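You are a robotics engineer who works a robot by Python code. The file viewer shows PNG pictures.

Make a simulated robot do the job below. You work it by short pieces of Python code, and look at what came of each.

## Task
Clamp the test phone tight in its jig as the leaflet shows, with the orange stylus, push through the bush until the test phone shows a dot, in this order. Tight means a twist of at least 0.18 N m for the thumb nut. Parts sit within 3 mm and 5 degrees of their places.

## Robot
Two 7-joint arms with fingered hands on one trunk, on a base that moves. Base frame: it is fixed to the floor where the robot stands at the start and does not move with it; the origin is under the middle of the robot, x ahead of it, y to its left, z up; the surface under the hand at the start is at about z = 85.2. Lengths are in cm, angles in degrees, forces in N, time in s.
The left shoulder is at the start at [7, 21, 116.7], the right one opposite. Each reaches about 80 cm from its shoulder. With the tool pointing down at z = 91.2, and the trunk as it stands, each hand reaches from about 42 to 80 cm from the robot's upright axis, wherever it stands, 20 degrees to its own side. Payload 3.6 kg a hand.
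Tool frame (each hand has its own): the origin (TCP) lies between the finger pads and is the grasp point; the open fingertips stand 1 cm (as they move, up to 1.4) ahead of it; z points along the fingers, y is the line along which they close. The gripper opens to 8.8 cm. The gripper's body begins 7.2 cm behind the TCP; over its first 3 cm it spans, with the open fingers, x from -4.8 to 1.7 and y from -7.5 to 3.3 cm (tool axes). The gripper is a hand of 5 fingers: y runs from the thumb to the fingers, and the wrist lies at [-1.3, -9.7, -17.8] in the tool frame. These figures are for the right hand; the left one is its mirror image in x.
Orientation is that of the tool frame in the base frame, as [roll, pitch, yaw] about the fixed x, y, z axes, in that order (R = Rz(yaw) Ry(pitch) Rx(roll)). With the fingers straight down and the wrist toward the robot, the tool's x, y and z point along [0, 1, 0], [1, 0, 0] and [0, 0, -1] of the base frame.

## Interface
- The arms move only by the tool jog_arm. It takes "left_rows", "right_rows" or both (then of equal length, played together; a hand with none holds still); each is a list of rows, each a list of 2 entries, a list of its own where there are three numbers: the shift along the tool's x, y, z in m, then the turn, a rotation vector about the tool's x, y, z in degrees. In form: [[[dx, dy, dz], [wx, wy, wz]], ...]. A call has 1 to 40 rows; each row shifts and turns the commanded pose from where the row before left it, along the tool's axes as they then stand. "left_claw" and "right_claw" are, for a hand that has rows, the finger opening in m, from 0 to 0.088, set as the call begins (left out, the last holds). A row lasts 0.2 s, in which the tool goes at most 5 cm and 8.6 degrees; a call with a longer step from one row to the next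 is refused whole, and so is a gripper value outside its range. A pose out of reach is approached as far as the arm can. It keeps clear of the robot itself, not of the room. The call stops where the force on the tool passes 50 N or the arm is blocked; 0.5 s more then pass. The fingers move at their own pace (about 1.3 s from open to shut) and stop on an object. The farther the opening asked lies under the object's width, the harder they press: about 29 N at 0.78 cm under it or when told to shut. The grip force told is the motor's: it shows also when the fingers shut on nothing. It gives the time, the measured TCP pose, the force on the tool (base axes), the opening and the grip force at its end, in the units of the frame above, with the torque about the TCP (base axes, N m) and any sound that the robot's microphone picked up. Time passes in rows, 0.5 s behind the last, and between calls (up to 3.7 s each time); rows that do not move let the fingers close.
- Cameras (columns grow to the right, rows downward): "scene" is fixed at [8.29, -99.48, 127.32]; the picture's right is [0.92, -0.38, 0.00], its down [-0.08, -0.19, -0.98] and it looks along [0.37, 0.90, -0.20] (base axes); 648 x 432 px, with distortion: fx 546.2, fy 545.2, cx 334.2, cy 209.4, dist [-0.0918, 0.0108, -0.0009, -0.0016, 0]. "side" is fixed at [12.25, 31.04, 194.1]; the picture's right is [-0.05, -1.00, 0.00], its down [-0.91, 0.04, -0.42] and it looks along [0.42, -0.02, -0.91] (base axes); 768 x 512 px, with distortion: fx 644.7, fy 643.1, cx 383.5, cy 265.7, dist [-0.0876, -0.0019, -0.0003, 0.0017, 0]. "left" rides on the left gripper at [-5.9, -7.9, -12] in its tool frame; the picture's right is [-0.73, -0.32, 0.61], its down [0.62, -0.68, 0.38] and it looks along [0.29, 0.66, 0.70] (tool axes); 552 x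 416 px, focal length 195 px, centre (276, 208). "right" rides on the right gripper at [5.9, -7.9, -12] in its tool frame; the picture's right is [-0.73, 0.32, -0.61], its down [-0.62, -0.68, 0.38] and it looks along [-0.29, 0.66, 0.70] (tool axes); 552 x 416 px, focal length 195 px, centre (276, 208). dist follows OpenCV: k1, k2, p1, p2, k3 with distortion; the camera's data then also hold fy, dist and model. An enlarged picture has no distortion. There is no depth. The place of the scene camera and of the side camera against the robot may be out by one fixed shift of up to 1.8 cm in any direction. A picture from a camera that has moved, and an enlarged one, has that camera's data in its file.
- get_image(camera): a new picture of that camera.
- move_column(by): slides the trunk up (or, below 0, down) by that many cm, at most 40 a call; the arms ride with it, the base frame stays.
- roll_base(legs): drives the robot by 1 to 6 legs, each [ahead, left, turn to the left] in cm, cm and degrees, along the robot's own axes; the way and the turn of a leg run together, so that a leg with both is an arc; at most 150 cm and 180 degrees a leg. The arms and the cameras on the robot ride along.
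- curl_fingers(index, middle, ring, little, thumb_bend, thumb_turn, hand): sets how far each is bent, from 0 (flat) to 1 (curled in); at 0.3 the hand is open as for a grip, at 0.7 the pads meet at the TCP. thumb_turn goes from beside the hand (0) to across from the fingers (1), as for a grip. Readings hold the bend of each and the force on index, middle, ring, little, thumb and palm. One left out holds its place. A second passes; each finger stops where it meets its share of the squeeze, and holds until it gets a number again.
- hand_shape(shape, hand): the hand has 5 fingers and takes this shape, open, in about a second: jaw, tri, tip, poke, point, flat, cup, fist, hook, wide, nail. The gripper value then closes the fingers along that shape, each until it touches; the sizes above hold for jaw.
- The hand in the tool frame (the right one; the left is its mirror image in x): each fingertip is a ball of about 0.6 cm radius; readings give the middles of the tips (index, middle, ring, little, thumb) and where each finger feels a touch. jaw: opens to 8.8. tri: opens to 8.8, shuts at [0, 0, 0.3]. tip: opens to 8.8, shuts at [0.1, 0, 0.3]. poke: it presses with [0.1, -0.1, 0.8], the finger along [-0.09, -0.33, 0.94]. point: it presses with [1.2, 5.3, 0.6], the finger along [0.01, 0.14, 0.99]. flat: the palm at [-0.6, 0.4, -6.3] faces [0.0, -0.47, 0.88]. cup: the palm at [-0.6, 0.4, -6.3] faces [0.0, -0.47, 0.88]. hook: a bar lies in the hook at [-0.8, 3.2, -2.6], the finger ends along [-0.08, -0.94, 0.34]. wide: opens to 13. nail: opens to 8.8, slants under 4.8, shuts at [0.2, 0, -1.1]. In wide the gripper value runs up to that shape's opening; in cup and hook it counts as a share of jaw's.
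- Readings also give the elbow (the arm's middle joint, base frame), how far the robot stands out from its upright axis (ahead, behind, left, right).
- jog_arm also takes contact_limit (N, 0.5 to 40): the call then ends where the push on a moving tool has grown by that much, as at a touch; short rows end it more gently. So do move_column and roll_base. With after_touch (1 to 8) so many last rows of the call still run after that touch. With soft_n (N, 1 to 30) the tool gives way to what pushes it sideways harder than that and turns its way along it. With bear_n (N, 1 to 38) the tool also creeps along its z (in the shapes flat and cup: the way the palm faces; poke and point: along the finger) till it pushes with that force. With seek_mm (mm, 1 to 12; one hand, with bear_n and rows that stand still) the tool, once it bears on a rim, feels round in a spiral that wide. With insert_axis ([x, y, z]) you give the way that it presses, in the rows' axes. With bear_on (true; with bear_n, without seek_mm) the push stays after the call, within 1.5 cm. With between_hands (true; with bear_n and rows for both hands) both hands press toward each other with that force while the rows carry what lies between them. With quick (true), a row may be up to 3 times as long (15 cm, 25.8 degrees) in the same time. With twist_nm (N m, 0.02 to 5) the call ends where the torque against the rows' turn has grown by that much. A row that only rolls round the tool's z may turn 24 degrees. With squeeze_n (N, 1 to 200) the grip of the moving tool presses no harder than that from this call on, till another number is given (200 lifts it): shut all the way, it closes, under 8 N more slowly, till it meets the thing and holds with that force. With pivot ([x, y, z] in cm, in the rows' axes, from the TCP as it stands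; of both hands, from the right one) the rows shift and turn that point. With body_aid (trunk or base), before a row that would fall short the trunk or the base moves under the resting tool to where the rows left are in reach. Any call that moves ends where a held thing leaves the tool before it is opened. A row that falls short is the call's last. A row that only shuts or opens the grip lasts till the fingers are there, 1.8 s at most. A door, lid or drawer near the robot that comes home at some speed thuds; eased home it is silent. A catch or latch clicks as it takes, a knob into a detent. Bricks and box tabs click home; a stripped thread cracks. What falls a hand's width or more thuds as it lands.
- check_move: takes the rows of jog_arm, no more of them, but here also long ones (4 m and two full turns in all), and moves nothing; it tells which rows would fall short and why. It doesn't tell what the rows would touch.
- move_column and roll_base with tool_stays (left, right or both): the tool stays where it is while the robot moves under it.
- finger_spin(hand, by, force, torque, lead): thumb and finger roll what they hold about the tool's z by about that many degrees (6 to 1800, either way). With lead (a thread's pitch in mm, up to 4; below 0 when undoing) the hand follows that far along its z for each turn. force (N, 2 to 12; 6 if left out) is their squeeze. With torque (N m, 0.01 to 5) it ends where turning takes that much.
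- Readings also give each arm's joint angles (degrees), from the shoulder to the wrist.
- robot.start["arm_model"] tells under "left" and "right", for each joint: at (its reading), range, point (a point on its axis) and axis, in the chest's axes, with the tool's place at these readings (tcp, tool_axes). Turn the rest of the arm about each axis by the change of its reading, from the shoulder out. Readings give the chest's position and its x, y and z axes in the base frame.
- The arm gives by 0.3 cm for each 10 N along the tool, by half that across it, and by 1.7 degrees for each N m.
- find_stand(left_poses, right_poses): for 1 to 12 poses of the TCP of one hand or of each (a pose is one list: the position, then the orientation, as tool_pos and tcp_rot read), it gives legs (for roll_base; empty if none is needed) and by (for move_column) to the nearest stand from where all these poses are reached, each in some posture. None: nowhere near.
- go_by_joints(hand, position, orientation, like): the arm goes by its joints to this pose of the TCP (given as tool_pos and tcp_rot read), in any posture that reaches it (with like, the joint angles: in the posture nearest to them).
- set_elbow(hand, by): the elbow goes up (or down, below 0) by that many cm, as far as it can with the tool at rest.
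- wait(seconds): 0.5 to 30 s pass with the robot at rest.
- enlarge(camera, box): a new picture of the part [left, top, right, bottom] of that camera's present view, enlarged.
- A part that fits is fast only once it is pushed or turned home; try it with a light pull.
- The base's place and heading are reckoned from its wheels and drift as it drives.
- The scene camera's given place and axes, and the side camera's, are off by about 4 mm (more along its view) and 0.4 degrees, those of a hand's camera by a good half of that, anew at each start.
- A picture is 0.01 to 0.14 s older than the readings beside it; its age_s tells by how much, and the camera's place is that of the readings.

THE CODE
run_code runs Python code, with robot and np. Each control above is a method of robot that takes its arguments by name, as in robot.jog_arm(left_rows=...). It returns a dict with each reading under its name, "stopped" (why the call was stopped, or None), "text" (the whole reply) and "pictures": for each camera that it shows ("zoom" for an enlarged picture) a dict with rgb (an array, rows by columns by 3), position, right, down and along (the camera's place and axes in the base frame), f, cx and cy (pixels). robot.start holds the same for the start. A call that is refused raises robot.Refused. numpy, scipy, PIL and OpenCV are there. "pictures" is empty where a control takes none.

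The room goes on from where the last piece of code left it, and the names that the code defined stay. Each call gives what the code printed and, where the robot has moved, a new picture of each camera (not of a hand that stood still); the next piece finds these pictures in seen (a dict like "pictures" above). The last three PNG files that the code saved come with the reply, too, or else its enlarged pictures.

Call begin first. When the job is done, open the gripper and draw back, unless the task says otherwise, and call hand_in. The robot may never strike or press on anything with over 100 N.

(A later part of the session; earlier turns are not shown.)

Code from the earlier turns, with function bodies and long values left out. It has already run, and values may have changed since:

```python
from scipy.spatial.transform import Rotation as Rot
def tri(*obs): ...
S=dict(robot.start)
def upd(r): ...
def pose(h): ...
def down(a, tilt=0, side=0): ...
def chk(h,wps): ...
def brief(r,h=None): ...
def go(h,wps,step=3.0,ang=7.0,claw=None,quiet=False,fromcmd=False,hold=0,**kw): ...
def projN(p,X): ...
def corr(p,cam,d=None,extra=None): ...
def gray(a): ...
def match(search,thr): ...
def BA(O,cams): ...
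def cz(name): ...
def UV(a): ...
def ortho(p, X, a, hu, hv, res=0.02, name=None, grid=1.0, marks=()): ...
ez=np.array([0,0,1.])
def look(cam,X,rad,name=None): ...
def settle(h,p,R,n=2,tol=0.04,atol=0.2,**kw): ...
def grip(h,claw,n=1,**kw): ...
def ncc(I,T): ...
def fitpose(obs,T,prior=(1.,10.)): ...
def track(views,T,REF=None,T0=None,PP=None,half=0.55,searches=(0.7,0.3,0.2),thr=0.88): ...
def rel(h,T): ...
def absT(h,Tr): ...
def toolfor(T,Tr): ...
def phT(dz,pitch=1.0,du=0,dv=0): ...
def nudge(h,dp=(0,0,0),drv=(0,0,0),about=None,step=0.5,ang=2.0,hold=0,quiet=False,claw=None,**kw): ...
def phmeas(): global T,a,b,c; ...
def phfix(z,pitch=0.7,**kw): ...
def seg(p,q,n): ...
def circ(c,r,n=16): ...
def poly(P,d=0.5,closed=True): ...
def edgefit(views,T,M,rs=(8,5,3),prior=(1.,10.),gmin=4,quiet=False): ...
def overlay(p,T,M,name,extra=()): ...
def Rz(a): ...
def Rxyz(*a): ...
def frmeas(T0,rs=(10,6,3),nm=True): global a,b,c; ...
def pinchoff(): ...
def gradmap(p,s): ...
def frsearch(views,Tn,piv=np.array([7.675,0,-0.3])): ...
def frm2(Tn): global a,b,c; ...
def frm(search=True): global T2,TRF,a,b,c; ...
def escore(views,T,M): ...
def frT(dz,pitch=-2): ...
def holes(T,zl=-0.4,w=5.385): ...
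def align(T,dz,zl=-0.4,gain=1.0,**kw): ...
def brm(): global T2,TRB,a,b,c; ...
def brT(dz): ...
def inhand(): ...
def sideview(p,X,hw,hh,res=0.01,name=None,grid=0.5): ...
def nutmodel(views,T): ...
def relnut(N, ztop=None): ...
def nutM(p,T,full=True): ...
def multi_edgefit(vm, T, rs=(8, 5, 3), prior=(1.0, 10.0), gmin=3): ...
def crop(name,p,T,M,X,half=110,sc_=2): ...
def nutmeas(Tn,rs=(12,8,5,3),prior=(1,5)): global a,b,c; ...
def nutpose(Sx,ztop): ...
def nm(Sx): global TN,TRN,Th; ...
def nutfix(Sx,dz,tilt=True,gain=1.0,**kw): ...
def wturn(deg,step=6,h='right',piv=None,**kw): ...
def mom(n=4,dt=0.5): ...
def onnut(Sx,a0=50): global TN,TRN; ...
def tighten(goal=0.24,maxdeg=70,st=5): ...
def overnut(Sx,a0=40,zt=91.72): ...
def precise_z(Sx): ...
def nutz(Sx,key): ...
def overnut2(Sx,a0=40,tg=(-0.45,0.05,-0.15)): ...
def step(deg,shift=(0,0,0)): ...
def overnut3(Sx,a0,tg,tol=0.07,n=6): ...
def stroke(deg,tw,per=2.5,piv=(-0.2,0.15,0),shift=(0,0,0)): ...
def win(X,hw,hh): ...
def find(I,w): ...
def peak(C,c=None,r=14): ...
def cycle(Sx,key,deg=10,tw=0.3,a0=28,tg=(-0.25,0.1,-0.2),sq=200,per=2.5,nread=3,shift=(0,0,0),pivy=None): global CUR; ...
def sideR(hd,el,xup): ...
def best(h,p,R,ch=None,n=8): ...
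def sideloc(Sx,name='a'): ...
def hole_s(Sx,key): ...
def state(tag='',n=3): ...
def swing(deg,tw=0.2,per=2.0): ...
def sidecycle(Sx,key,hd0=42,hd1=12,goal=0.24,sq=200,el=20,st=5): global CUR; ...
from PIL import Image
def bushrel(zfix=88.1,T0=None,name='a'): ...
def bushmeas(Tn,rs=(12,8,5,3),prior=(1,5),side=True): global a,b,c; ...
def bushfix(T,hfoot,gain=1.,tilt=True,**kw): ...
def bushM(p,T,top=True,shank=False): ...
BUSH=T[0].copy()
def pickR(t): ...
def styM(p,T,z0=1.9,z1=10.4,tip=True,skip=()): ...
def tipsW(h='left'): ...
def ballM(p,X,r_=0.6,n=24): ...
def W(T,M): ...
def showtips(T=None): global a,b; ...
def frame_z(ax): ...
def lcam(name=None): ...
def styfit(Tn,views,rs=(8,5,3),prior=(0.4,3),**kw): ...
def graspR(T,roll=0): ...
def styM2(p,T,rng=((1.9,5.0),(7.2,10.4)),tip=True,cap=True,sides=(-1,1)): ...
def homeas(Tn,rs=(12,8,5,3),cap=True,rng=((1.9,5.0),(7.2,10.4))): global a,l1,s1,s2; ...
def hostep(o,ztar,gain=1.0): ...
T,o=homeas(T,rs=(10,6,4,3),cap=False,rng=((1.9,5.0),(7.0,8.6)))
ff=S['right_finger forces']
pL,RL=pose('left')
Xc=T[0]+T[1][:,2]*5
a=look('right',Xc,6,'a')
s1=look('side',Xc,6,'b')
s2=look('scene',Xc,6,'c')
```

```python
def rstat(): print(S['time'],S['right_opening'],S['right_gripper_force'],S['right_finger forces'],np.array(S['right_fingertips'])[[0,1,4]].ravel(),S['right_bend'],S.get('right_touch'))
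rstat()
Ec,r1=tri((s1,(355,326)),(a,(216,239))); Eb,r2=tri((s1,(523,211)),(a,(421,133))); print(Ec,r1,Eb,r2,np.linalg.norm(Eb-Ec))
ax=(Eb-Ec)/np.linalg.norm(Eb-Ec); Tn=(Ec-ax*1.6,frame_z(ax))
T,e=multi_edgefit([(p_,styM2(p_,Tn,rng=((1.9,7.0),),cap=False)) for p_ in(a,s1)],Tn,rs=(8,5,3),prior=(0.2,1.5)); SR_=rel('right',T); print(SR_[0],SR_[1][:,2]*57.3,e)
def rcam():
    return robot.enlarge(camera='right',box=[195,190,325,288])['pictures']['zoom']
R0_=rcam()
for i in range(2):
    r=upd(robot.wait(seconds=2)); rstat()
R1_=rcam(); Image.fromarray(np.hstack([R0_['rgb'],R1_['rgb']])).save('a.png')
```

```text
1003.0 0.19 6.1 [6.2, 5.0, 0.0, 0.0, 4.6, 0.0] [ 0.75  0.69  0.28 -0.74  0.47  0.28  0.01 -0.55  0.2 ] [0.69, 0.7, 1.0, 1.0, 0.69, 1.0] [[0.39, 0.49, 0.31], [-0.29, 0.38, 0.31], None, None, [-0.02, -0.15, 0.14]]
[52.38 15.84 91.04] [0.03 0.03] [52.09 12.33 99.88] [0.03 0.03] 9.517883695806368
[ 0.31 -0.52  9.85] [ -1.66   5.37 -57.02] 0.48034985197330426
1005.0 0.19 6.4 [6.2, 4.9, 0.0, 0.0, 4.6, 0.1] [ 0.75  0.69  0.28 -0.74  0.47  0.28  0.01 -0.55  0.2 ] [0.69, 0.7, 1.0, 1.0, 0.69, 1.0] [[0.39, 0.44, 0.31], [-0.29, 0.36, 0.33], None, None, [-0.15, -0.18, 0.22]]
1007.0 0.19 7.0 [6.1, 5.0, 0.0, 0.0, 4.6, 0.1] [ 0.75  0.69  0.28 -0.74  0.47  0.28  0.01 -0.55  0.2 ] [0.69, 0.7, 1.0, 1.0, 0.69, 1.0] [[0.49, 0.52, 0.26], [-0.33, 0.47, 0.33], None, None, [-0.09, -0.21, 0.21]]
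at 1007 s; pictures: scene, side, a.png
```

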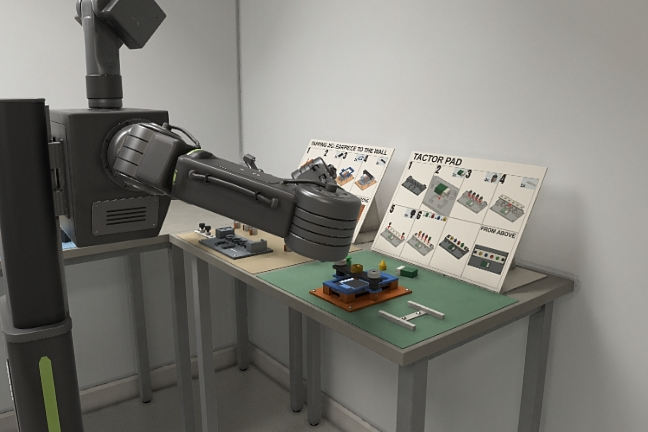

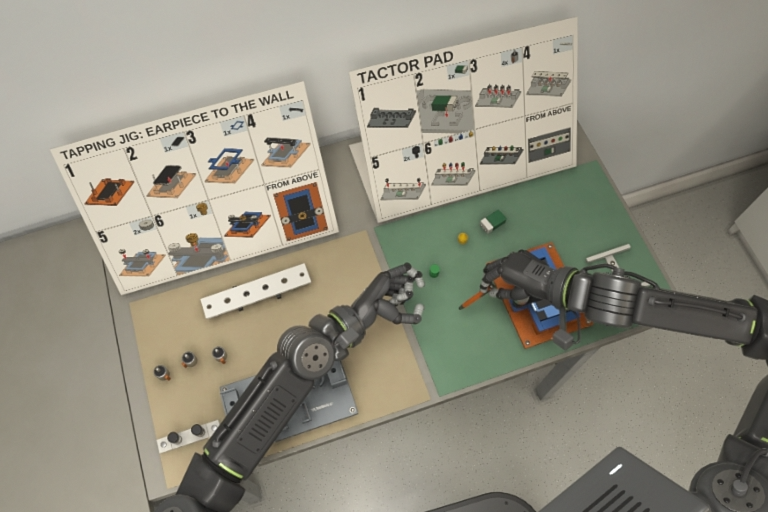

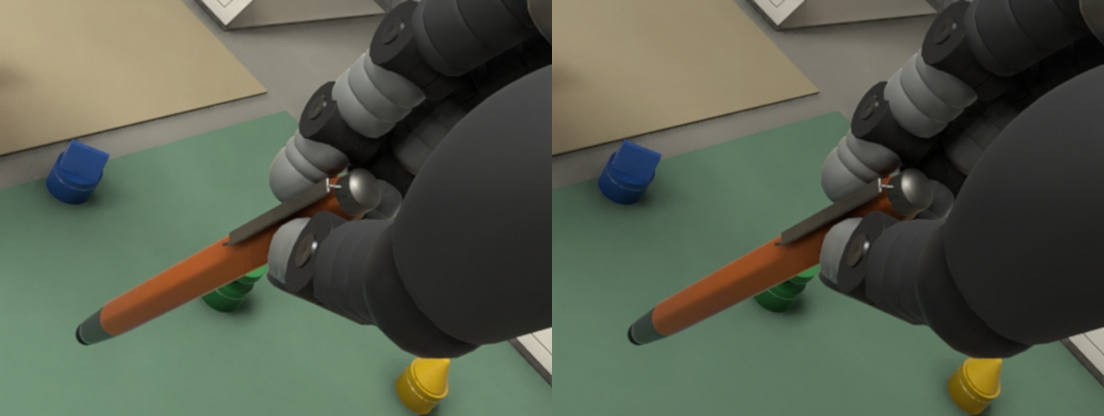

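```python
def uprightR(a_,Srel):
    R=down(a_); ax=R@Srel[1][:,2]; rv=np.cross(ax,ez); return Rot.from_rotvec(rv/np.linalg.norm(rv)*np.arcsin(np.linalg.norm(rv))).as_matrix()@R
RU=uprightR(50,SR_); p0,R0=pose('right')
tipw=p0+R0@SR_[0]
Rm=Rot.from_rotvec(Rot.from_matrix(RU@R0.T).as_rotvec()*0.6).as_matrix()@R0
WPS=[(np.array([53,14,94.])-Rm@SR_[0],Rm),(np.array([54.5,6,94.5])-RU@SR_[0],RU),(BUSH+ez*2.2-RU@SR_[0],RU)]
chk('right',WPS)
r=go('right',WPS,step=0.6,ang=2); rstat(); print(S['right_joint angles'],S['right_elbow'])
def smeas(Tn,rs=(14,8,5,3),rng=((1.9,7.0),),tip=True,prior=(0.3,2)):
    global a,s1,s2
    Xc=Tn[0]+Tn[1][:,2]*3.5
    s1=look('side',Xc,5); s2=look('scene',Xc,5)
    vm=[(p_,styM2(p_,Tn,rng=rng,cap=False,tip=tip)) for p_ in(s1,s2)]
    T,e=multi_edgefit(vm,Tn,rs=rs,prior=prior)
    Image.fromarray(np.hstack([np.array(crop('',p_,T,M,T[0]+T[1][:,2]*3,190,2)) for p_,M in vm])).save('a.png')
    o=rel('right',T); print('tip',T[0],'vs bush',T[0]-BUSH,'tilt',T[1][:2,2]*57.3,'e',round(e,2),'| in tool',o[0],o[1][:2,2]*57.3)
    return T
T=smeas(absT('right',SR_))
```

```text
every row is in reach
right fingertips at the last pose, as now bent (base frame): [[54.7, 1.0, 103.5], [55.6, 0.0, 103.6], [55.7, -1.9, 109.3], [56.3, -2.6, 109.7], [54.3, -0.4, 103.5]]
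right p [54.76, 0.21, 103.85] rot [174.7, 1.8, 139.7] F [0.5, 0.3, -0.2] M [0.02, 0.0, -0.01] open 0.18 grip 6.1 ff [5.8, 4.8, 0.0, 0.0, 4.6, 0.0]
  > right joints allow a turn about the tool's z of: [40.0, -100.0]
1013.6 0.18 6.1 [5.8, 4.8, 0.0, 0.0, 4.6, 0.0] [ 0.75  0.69  0.28 -0.74  0.47  0.28  0.01 -0.55  0.2 ] [0.69, 0.7, 1.0, 1.0, 0.69, 1.0] [[0.38, 0.48, 0.37], [-0.48, 0.41, 0.31], None, None, [0.0, -0.18, 0.17]]
[77.1, 72.0, -67.9, 123.5, 79.6, -59.8, 15.7] [32.46, -33.55, 115.55]
tip [54.99  0.44 94.  ] vs bush [ 0.07 -0.14  2.28] tilt [-0.04  0.68] e 0.23 | in tool [ 0.28 -0.58  9.83] [-1.33  5.78]
at 1014 s; pictures: scene, right, side, a.png
```

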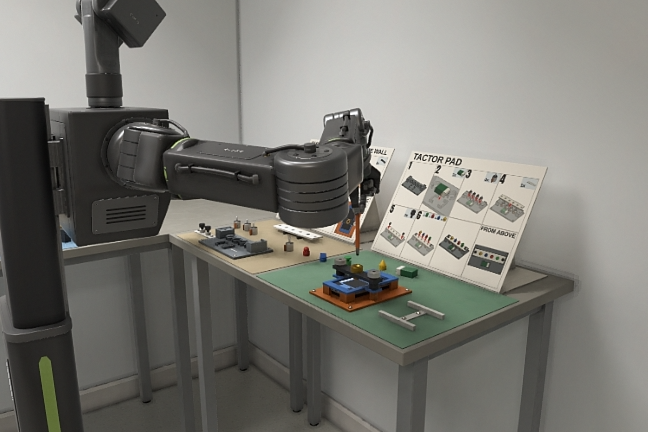

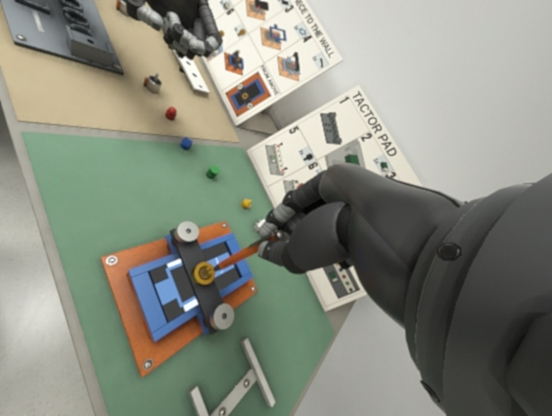

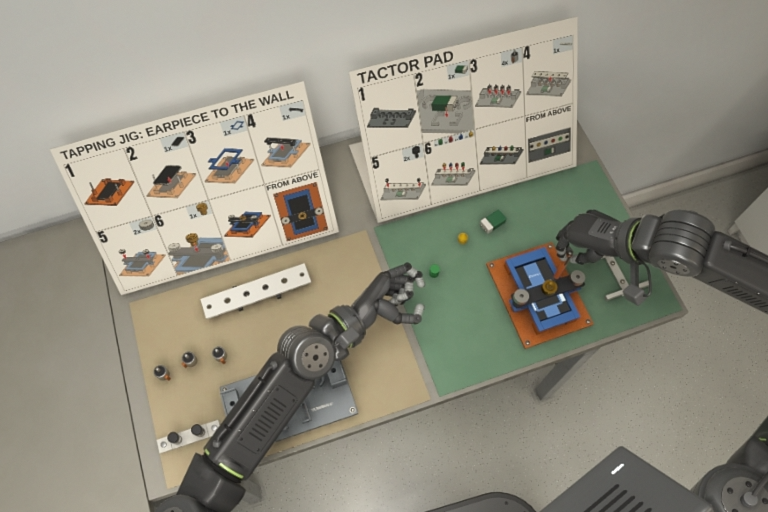

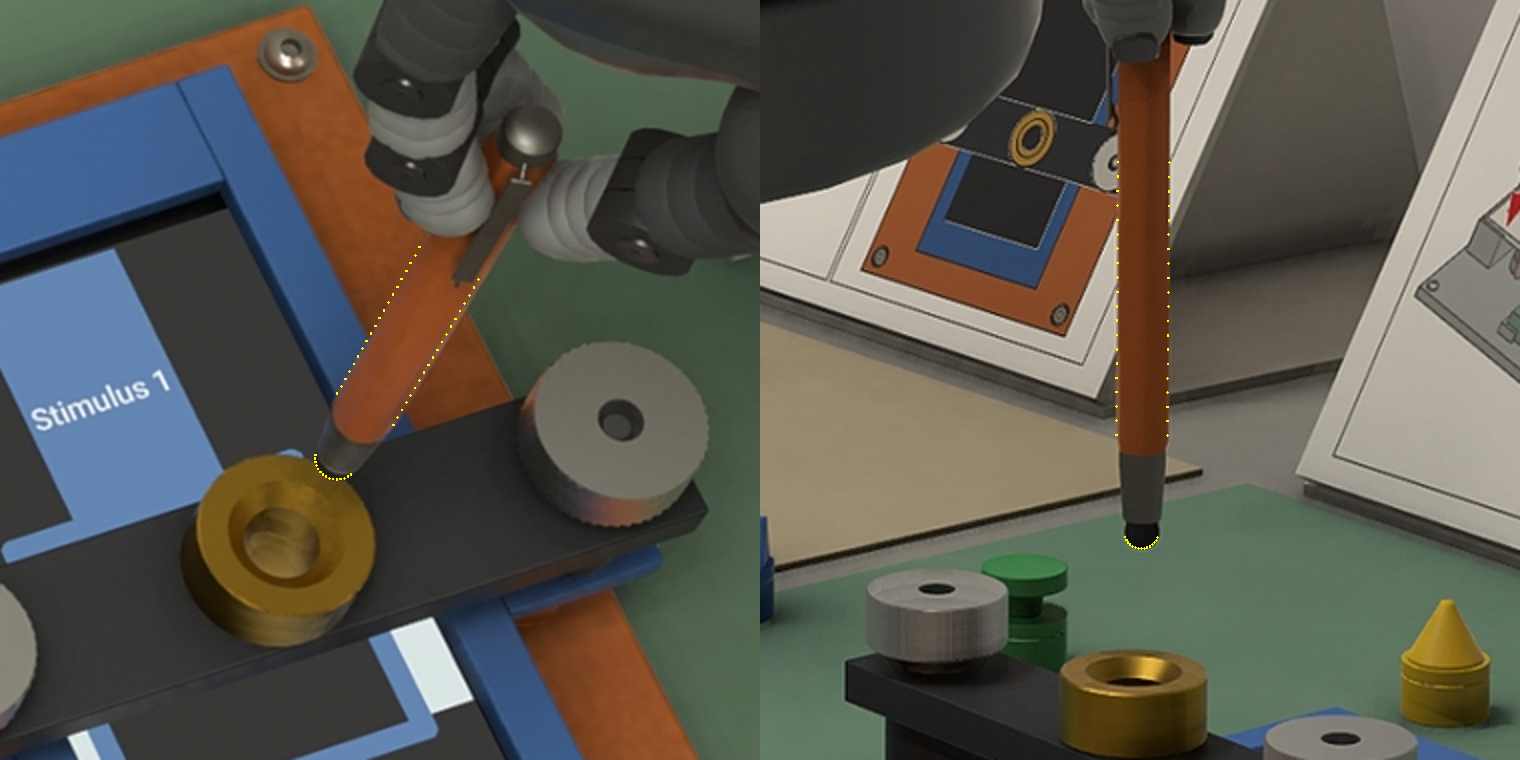

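```python
SCR=np.array([55.5,0.8,87.84])
scr0=look('side',SCR,6); scr0s=look('scene',SCR,6)
def sstep(T,z,gain=1.0,**kw):
    d=(np.r_[BUSH[:2],z]-T[0])*[gain,gain,1]; p0=pose('right')[0]
    r=nudge('right',d,step=0.3,quiet=True,**kw); return (T[0]+pose('right')[0]-p0,T[1]),r
Tn,r=sstep(T,92.1,contact_limit=3); T=smeas(Tn)
Tn,r=sstep(T,90.0,gain=0.7,contact_limit=3); T=smeas(Tn,rng=((2.4,7.0),),tip=False,prior=(0.15,2)); rstat(); brief(r,'right')
```

```text
tip [54.79  0.56 92.19] vs bush [-0.13 -0.03  0.47] tilt [-0.28  0.32] e 0.39 | in tool [ 0.39 -0.49  9.74] [-1.38  5.35]
tip [54.94  0.48 89.97] vs bush [ 0.01 -0.1  -1.75] tilt [-0.42  0.4 ] e 0.6 | in tool [ 0.28 -0.47  9.74] [-1.32  5.33]
1017.7 0.18 6.5 [5.6, 5.0, 0.0, 0.1, 4.6, 0.0] [ 0.75  0.69  0.28 -0.74  0.47  0.28  0.01 -0.55  0.2 ] [0.69, 0.7, 1.0, 1.0, 0.69, 1.0] [[0.42, 0.48, 0.32], [-0.35, 0.44, 0.28], None, None, [0.0, -0.25, 0.2]]
right p [54.62, 0.18, 99.72] rot [174.7, 1.9, 139.7] F [0.9, -0.9, -0.8] M [-0.02, -0.04, -0.01] open 0.18 grip 6.5 ff [5.6, 5.0, 0.0, 0.1, 4.6, 0.0]
  > right joints allow a turn about the tool's z of: [50.0, -110.0]
at 1018 s; pictures: scene, right, side, a.png
```

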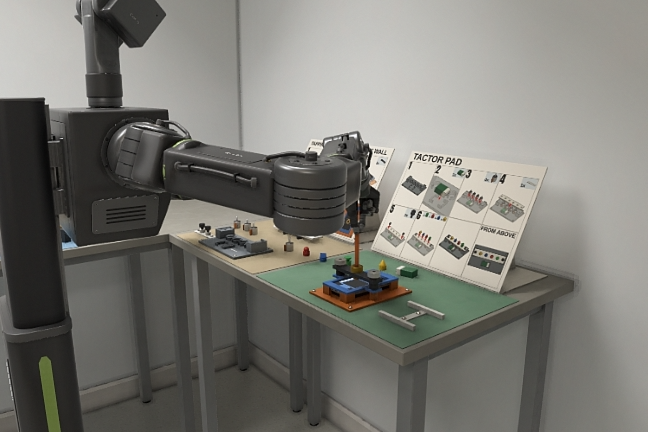

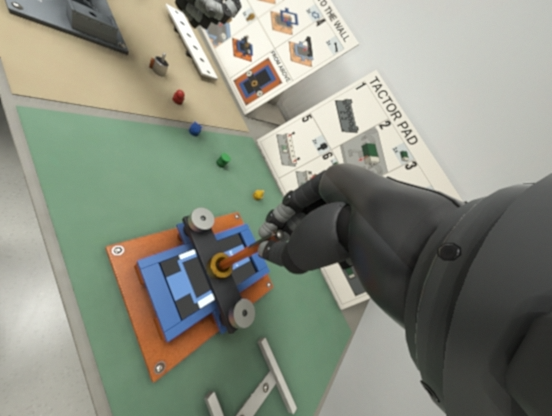

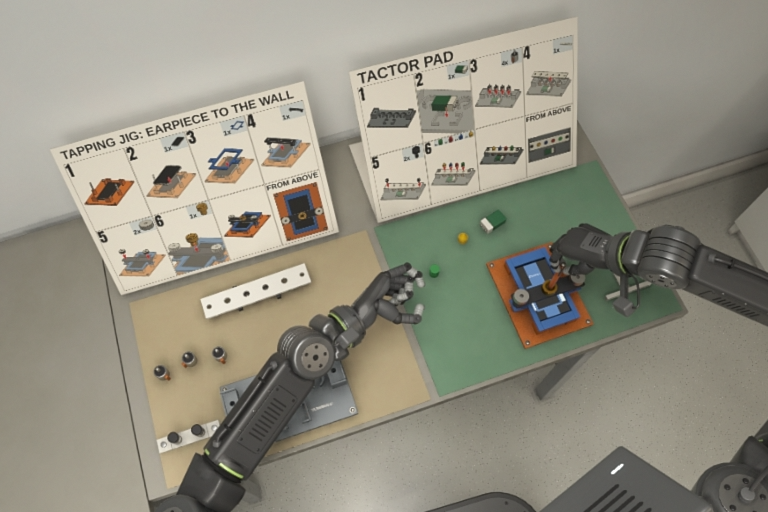

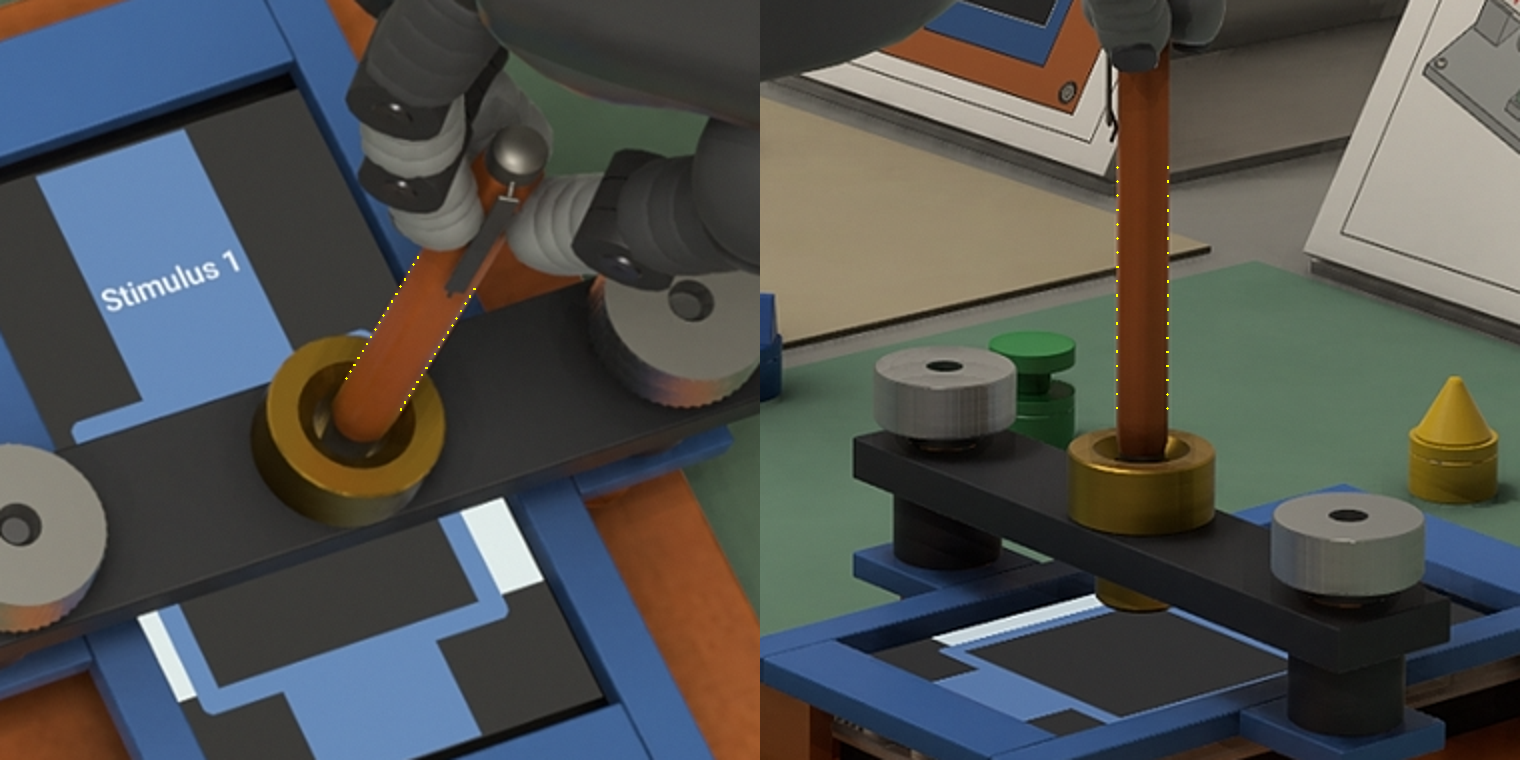

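```python
Tn,r=sstep(T,88.35,gain=0.6,contact_limit=3); brief(r,'right'); rstat()
T=smeas(Tn,rng=((4.2,7.0),),tip=False,prior=(0.15,1.5))
sideview(s2,np.r_[BUSH[:2],88.6],2.5,1.6,res=0.007,name='b')
```

```text
right p [54.68, 0.27, 98.18] rot [174.8, 1.8, 139.7] F [1.0, 0.4, 0.0] M [0.01, 0.03, -0.03] open 0.18 grip 6.7 ff [5.6, 5.0, 0.0, 0.1, 4.7, 0.0]
  > right joints allow a turn about the tool's z of: [50.0, -110.0]
1019.3 0.18 6.7 [5.6, 5.0, 0.0, 0.1, 4.7, 0.0] [ 0.75  0.69  0.28 -0.74  0.47  0.28  0.01 -0.55  0.2 ] [0.69, 0.7, 1.0, 1.0, 0.69, 1.0] [[0.44, 0.56, 0.3], [-0.39, 0.42, 0.24], None, None, [-0.03, -0.19, 0.17]]
tip [54.95  0.59 88.43] vs bush [ 0.03  0.   -3.29] tilt [-0.51  0.81] e 0.49 | in tool [ 0.31 -0.47  9.74] [-0.89  5.48]
at 1019 s; pictures: scene, right, side, a.png, b.png
```

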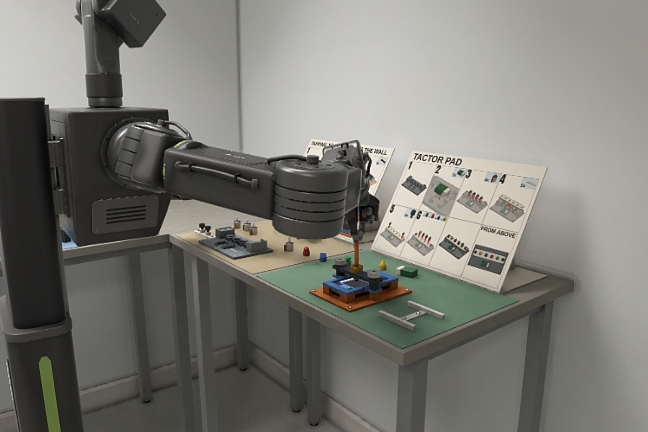

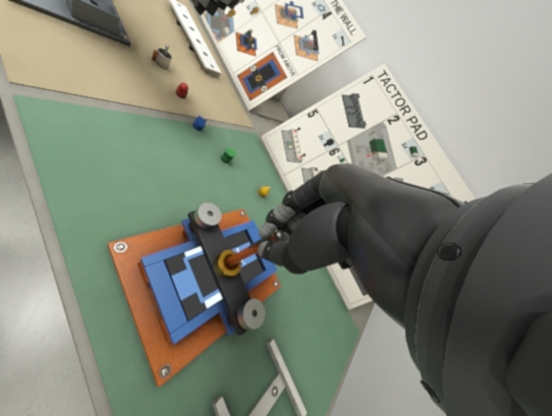

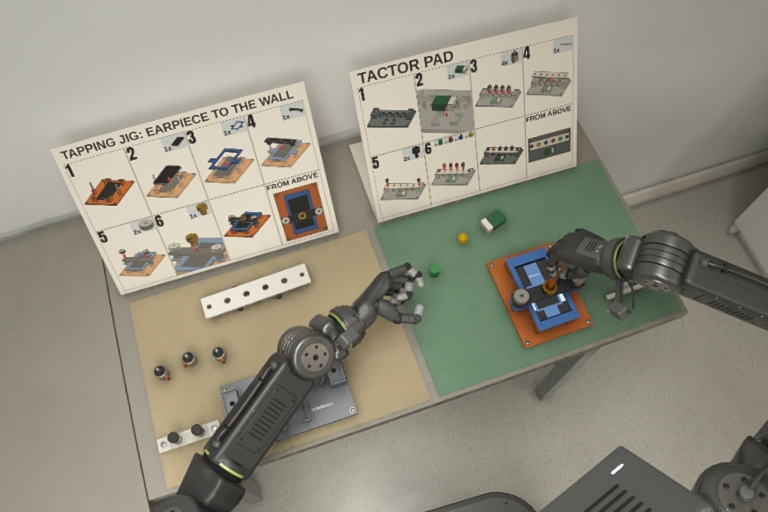

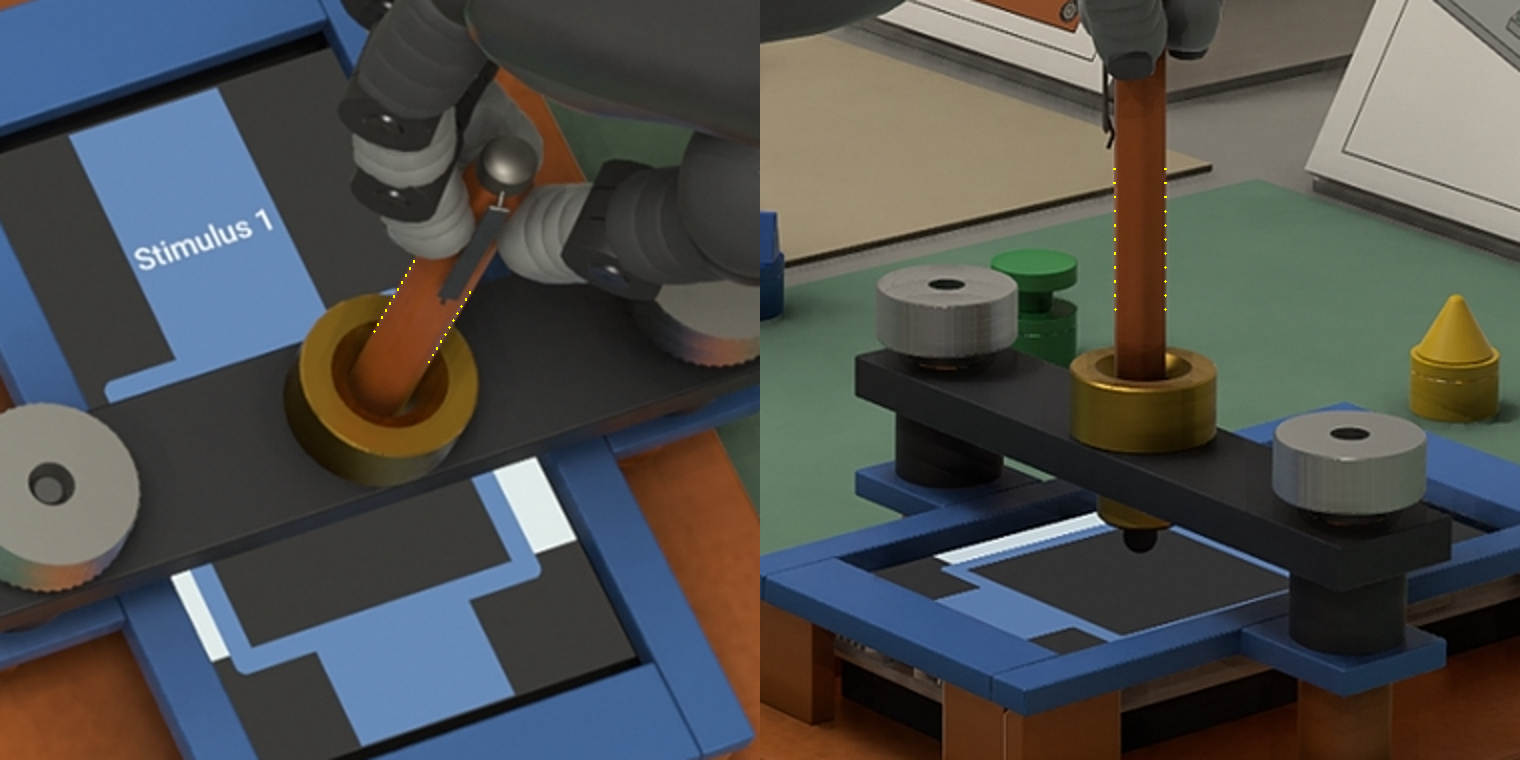

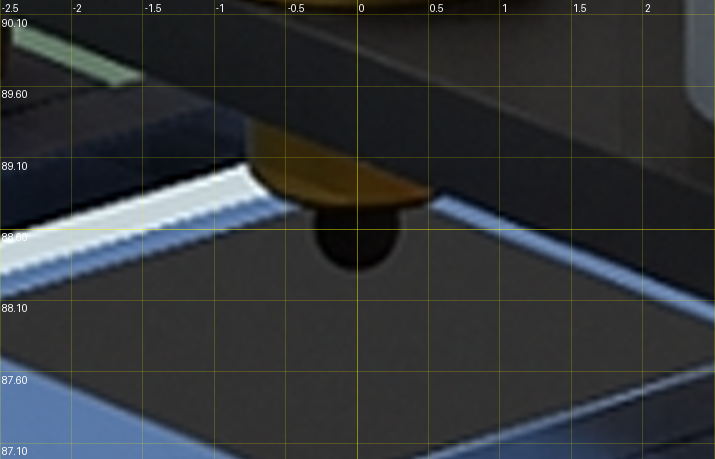

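```python
p0,R0=pose('right'); dn=R0.T@(-ez)
r=upd(robot.jog_arm(right_rows=[[list(map(float,dn*0.0005)),[0,0,0]]]*15,contact_limit=2.0)); brief(r,'right'); rstat(); print('went',pose('right')[0]-p0)
def scrlook():
    global s1,s2,a
    s1=look('side',SCR,6); s2=look('scene',SCR+ez,6); a=look('right',SCR,6)
    Image.fromarray(np.asarray(s1['rgb']).astype(np.uint8)).save('a.png'); Image.fromarray(np.asarray(a['rgb']).astype(np.uint8)).save('c.png')
    sideview(s2,np.r_[BUSH[:2],88.3],4,2,res=0.01,name='b',grid=0.5)
scrlook()
```

```text
STOPPED: stopped in row 14 (right hand): the force on the tool changed by as much as was asked; the commanded pose now lies on the row's line, as far along as the tool got
right p [54.72, 0.41, 97.57] rot [174.7, 1.8, 139.7] F [0.1, -0.9, 0.2] M [-0.03, 0.0, 0.01] open 0.26 grip 7.5 ff [5.0, 3.2, 0.0, 0.1, 5.1, 0.0]
  > right joints allow a turn about the tool's z of: [50.0, -120.0]
  > stopped in row 14 (right hand): the force on the tool changed by as much as was asked; the commanded pose now lies on the row's line, as far along as the tool got
1022.6 0.26 7.5 [5.0, 3.2, 0.0, 0.1, 5.1, 0.0] [ 0.82  0.73  0.24 -0.74  0.47  0.28  0.01 -0.55  0.2 ] [0.7, 0.7, 1.0, 1.0, 0.69, 1.0] [[0.49, 0.46, 0.28], [-0.46, 0.44, 0.35], None, None, [-0.02, -0.12, 0.17]]
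went [ 0.04  0.14 -0.61]
at 1023 s; pictures: scene, right, side, a.png, c.png, b.png
```

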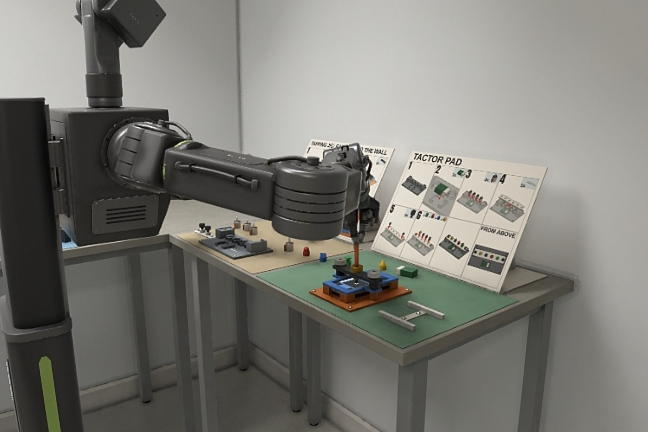

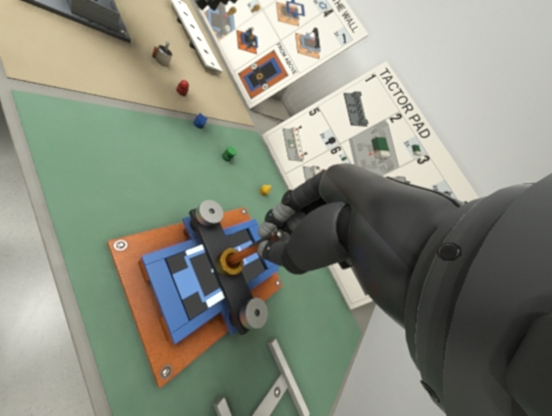

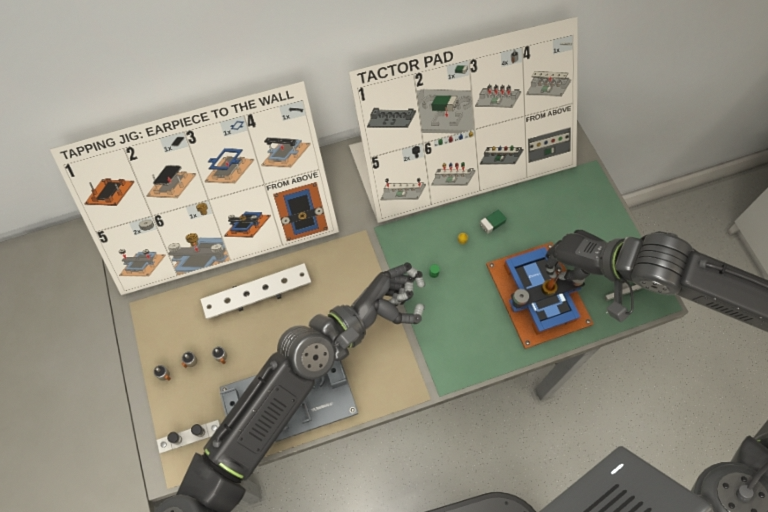

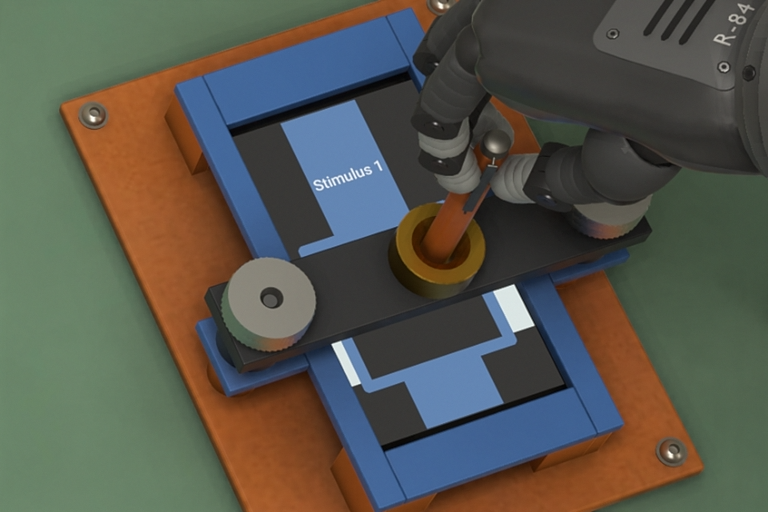

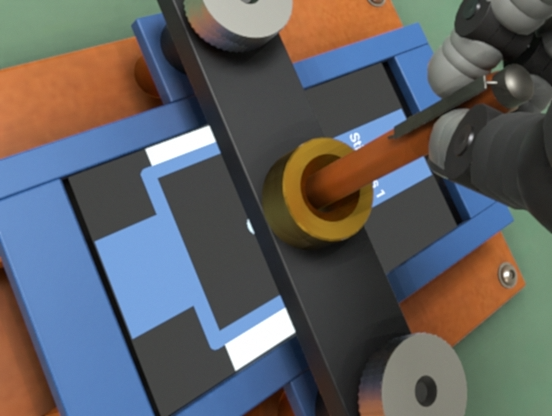

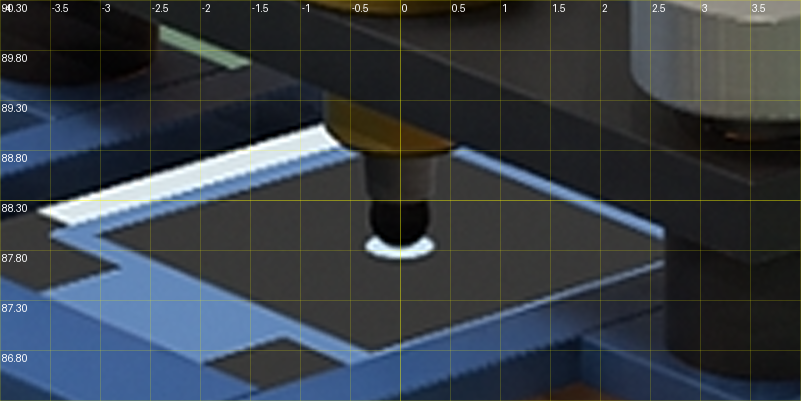

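```python
p0,R0=pose('right'); up=R0.T@ez
r=upd(robot.jog_arm(right_rows=[[list(map(float,up*0.002)),[0,0,0]]]*7,contact_limit=4.0)); brief(r,'right'); rstat()
scrlook()
```

```text
right p [54.67, 0.23, 99.03] rot [174.7, 1.8, 139.7] F [-0.7, 0.3, -0.5] M [0.01, 0.01, -0.03] open 0.16 grip 6.8 ff [4.4, 2.0, 0.0, 0.0, 4.1, 0.1]
  > right joints allow a turn about the tool's z of: [50.0, -110.0]
1024.4 0.16 6.8 [4.4, 2.0, 0.0, 0.0, 4.1, 0.1] [ 0.82  0.73  0.24 -0.85  0.5   0.3   0.01 -0.55  0.2 ] [0.69, 0.7, 1.0, 1.0, 0.69, 1.0] [[0.4, 0.58, 0.3], [-0.34, 0.39, 0.24], None, None, [-0.01, -0.11, 0.23]]
at 1024 s; pictures: scene, right, side, a.png, c.png, b.png
```

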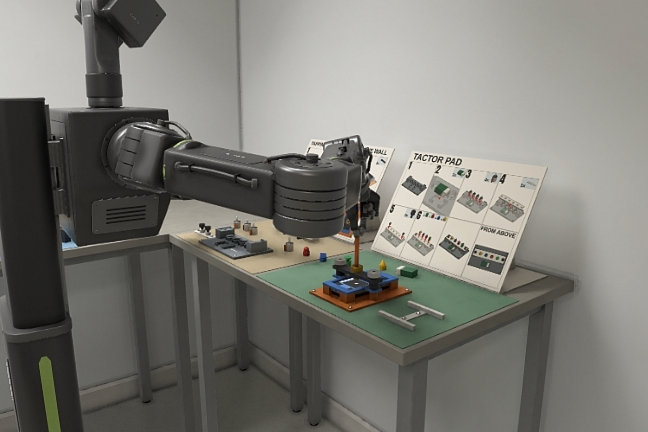

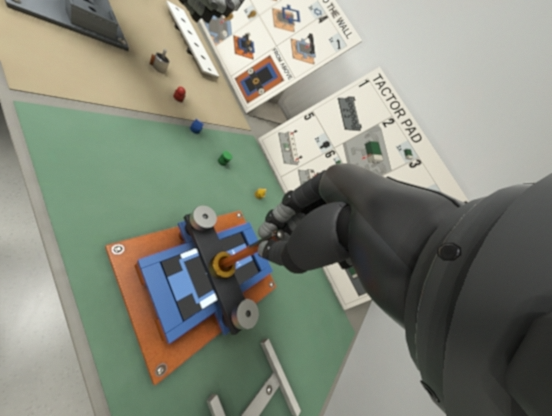

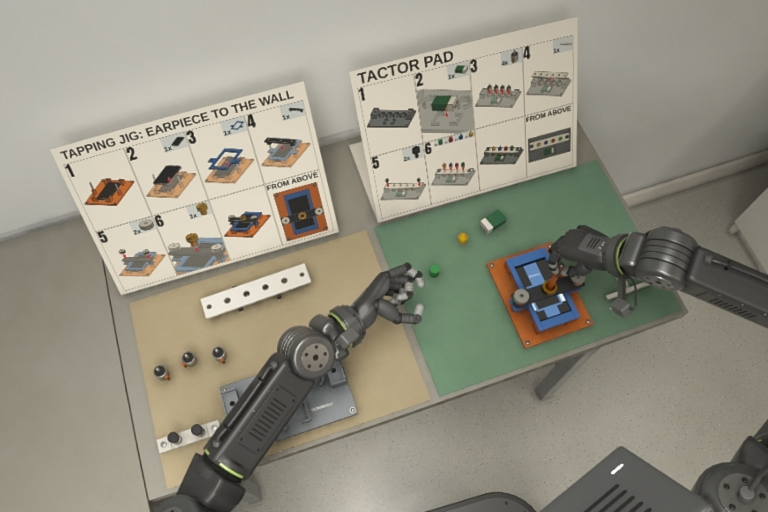

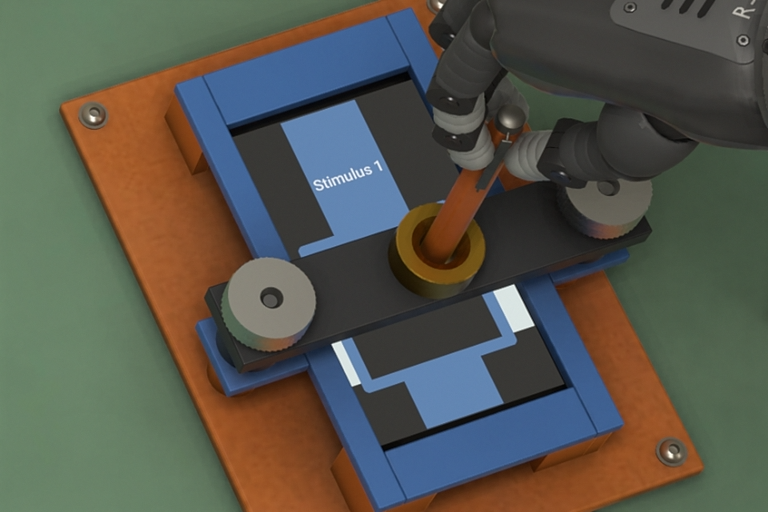

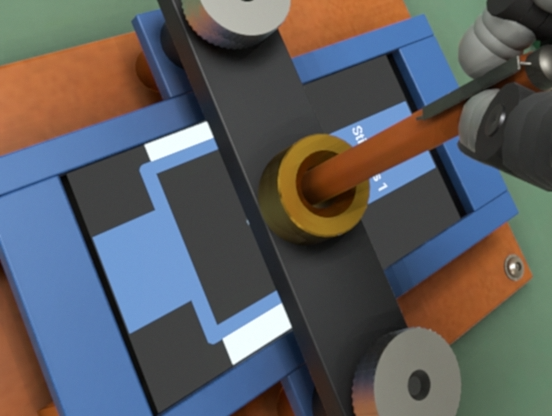

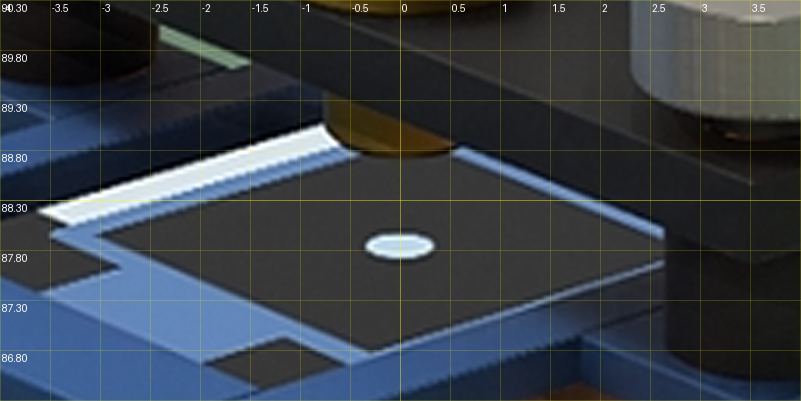

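```python
R0_=rcam()
for i in range(3):
    r=upd(robot.wait(seconds=2.5)); rstat()
R2_=rcam(); Image.fromarray(np.hstack([R1_['rgb'],R0_['rgb'],R2_['rgb']])).save('a.png')
s1=look('side',pose('right')[0],2); Image.fromarray(np.asarray(s1['rgb']).astype(np.uint8)).crop((234,106,534,406)).resize((750,750),Image.BICUBIC).save('b.png')
```

```text
1026.9 0.15 5.7 [5.4, 4.4, 0.0, 0.1, 4.6, 0.1] [ 0.82  0.73  0.24 -0.74  0.6   0.37  0.01 -0.55  0.2 ] [0.69, 0.7, 1.0, 1.0, 0.69, 1.0] [[0.51, 0.54, 0.35], [-0.31, 0.38, 0.26], None, None, [0.03, -0.19, 0.25]]
1029.4 0.15 6.3 [5.5, 4.4, 0.0, 0.0, 4.6, 0.0] [ 0.82  0.73  0.24 -0.74  0.6   0.37  0.01 -0.55  0.2 ] [0.69, 0.7, 1.0, 1.0, 0.69, 1.0] [[0.54, 0.58, 0.3], [-0.26, 0.44, 0.31], None, None, [-0.02, -0.27, 0.34]]
1031.9 0.15 6.3 [5.5, 4.5, 0.0, 0.0, 4.6, 0.0] [ 0.82  0.73  0.24 -0.74  0.6   0.37  0.01 -0.55  0.2 ] [0.69, 0.7, 1.0, 1.0, 0.69, 1.0] [[0.47, 0.47, 0.27], [-0.28, 0.42, 0.22], None, None, [0.01, -0.21, 0.28]]
at 1032 s; pictures: scene, side, a.png, b.png
```

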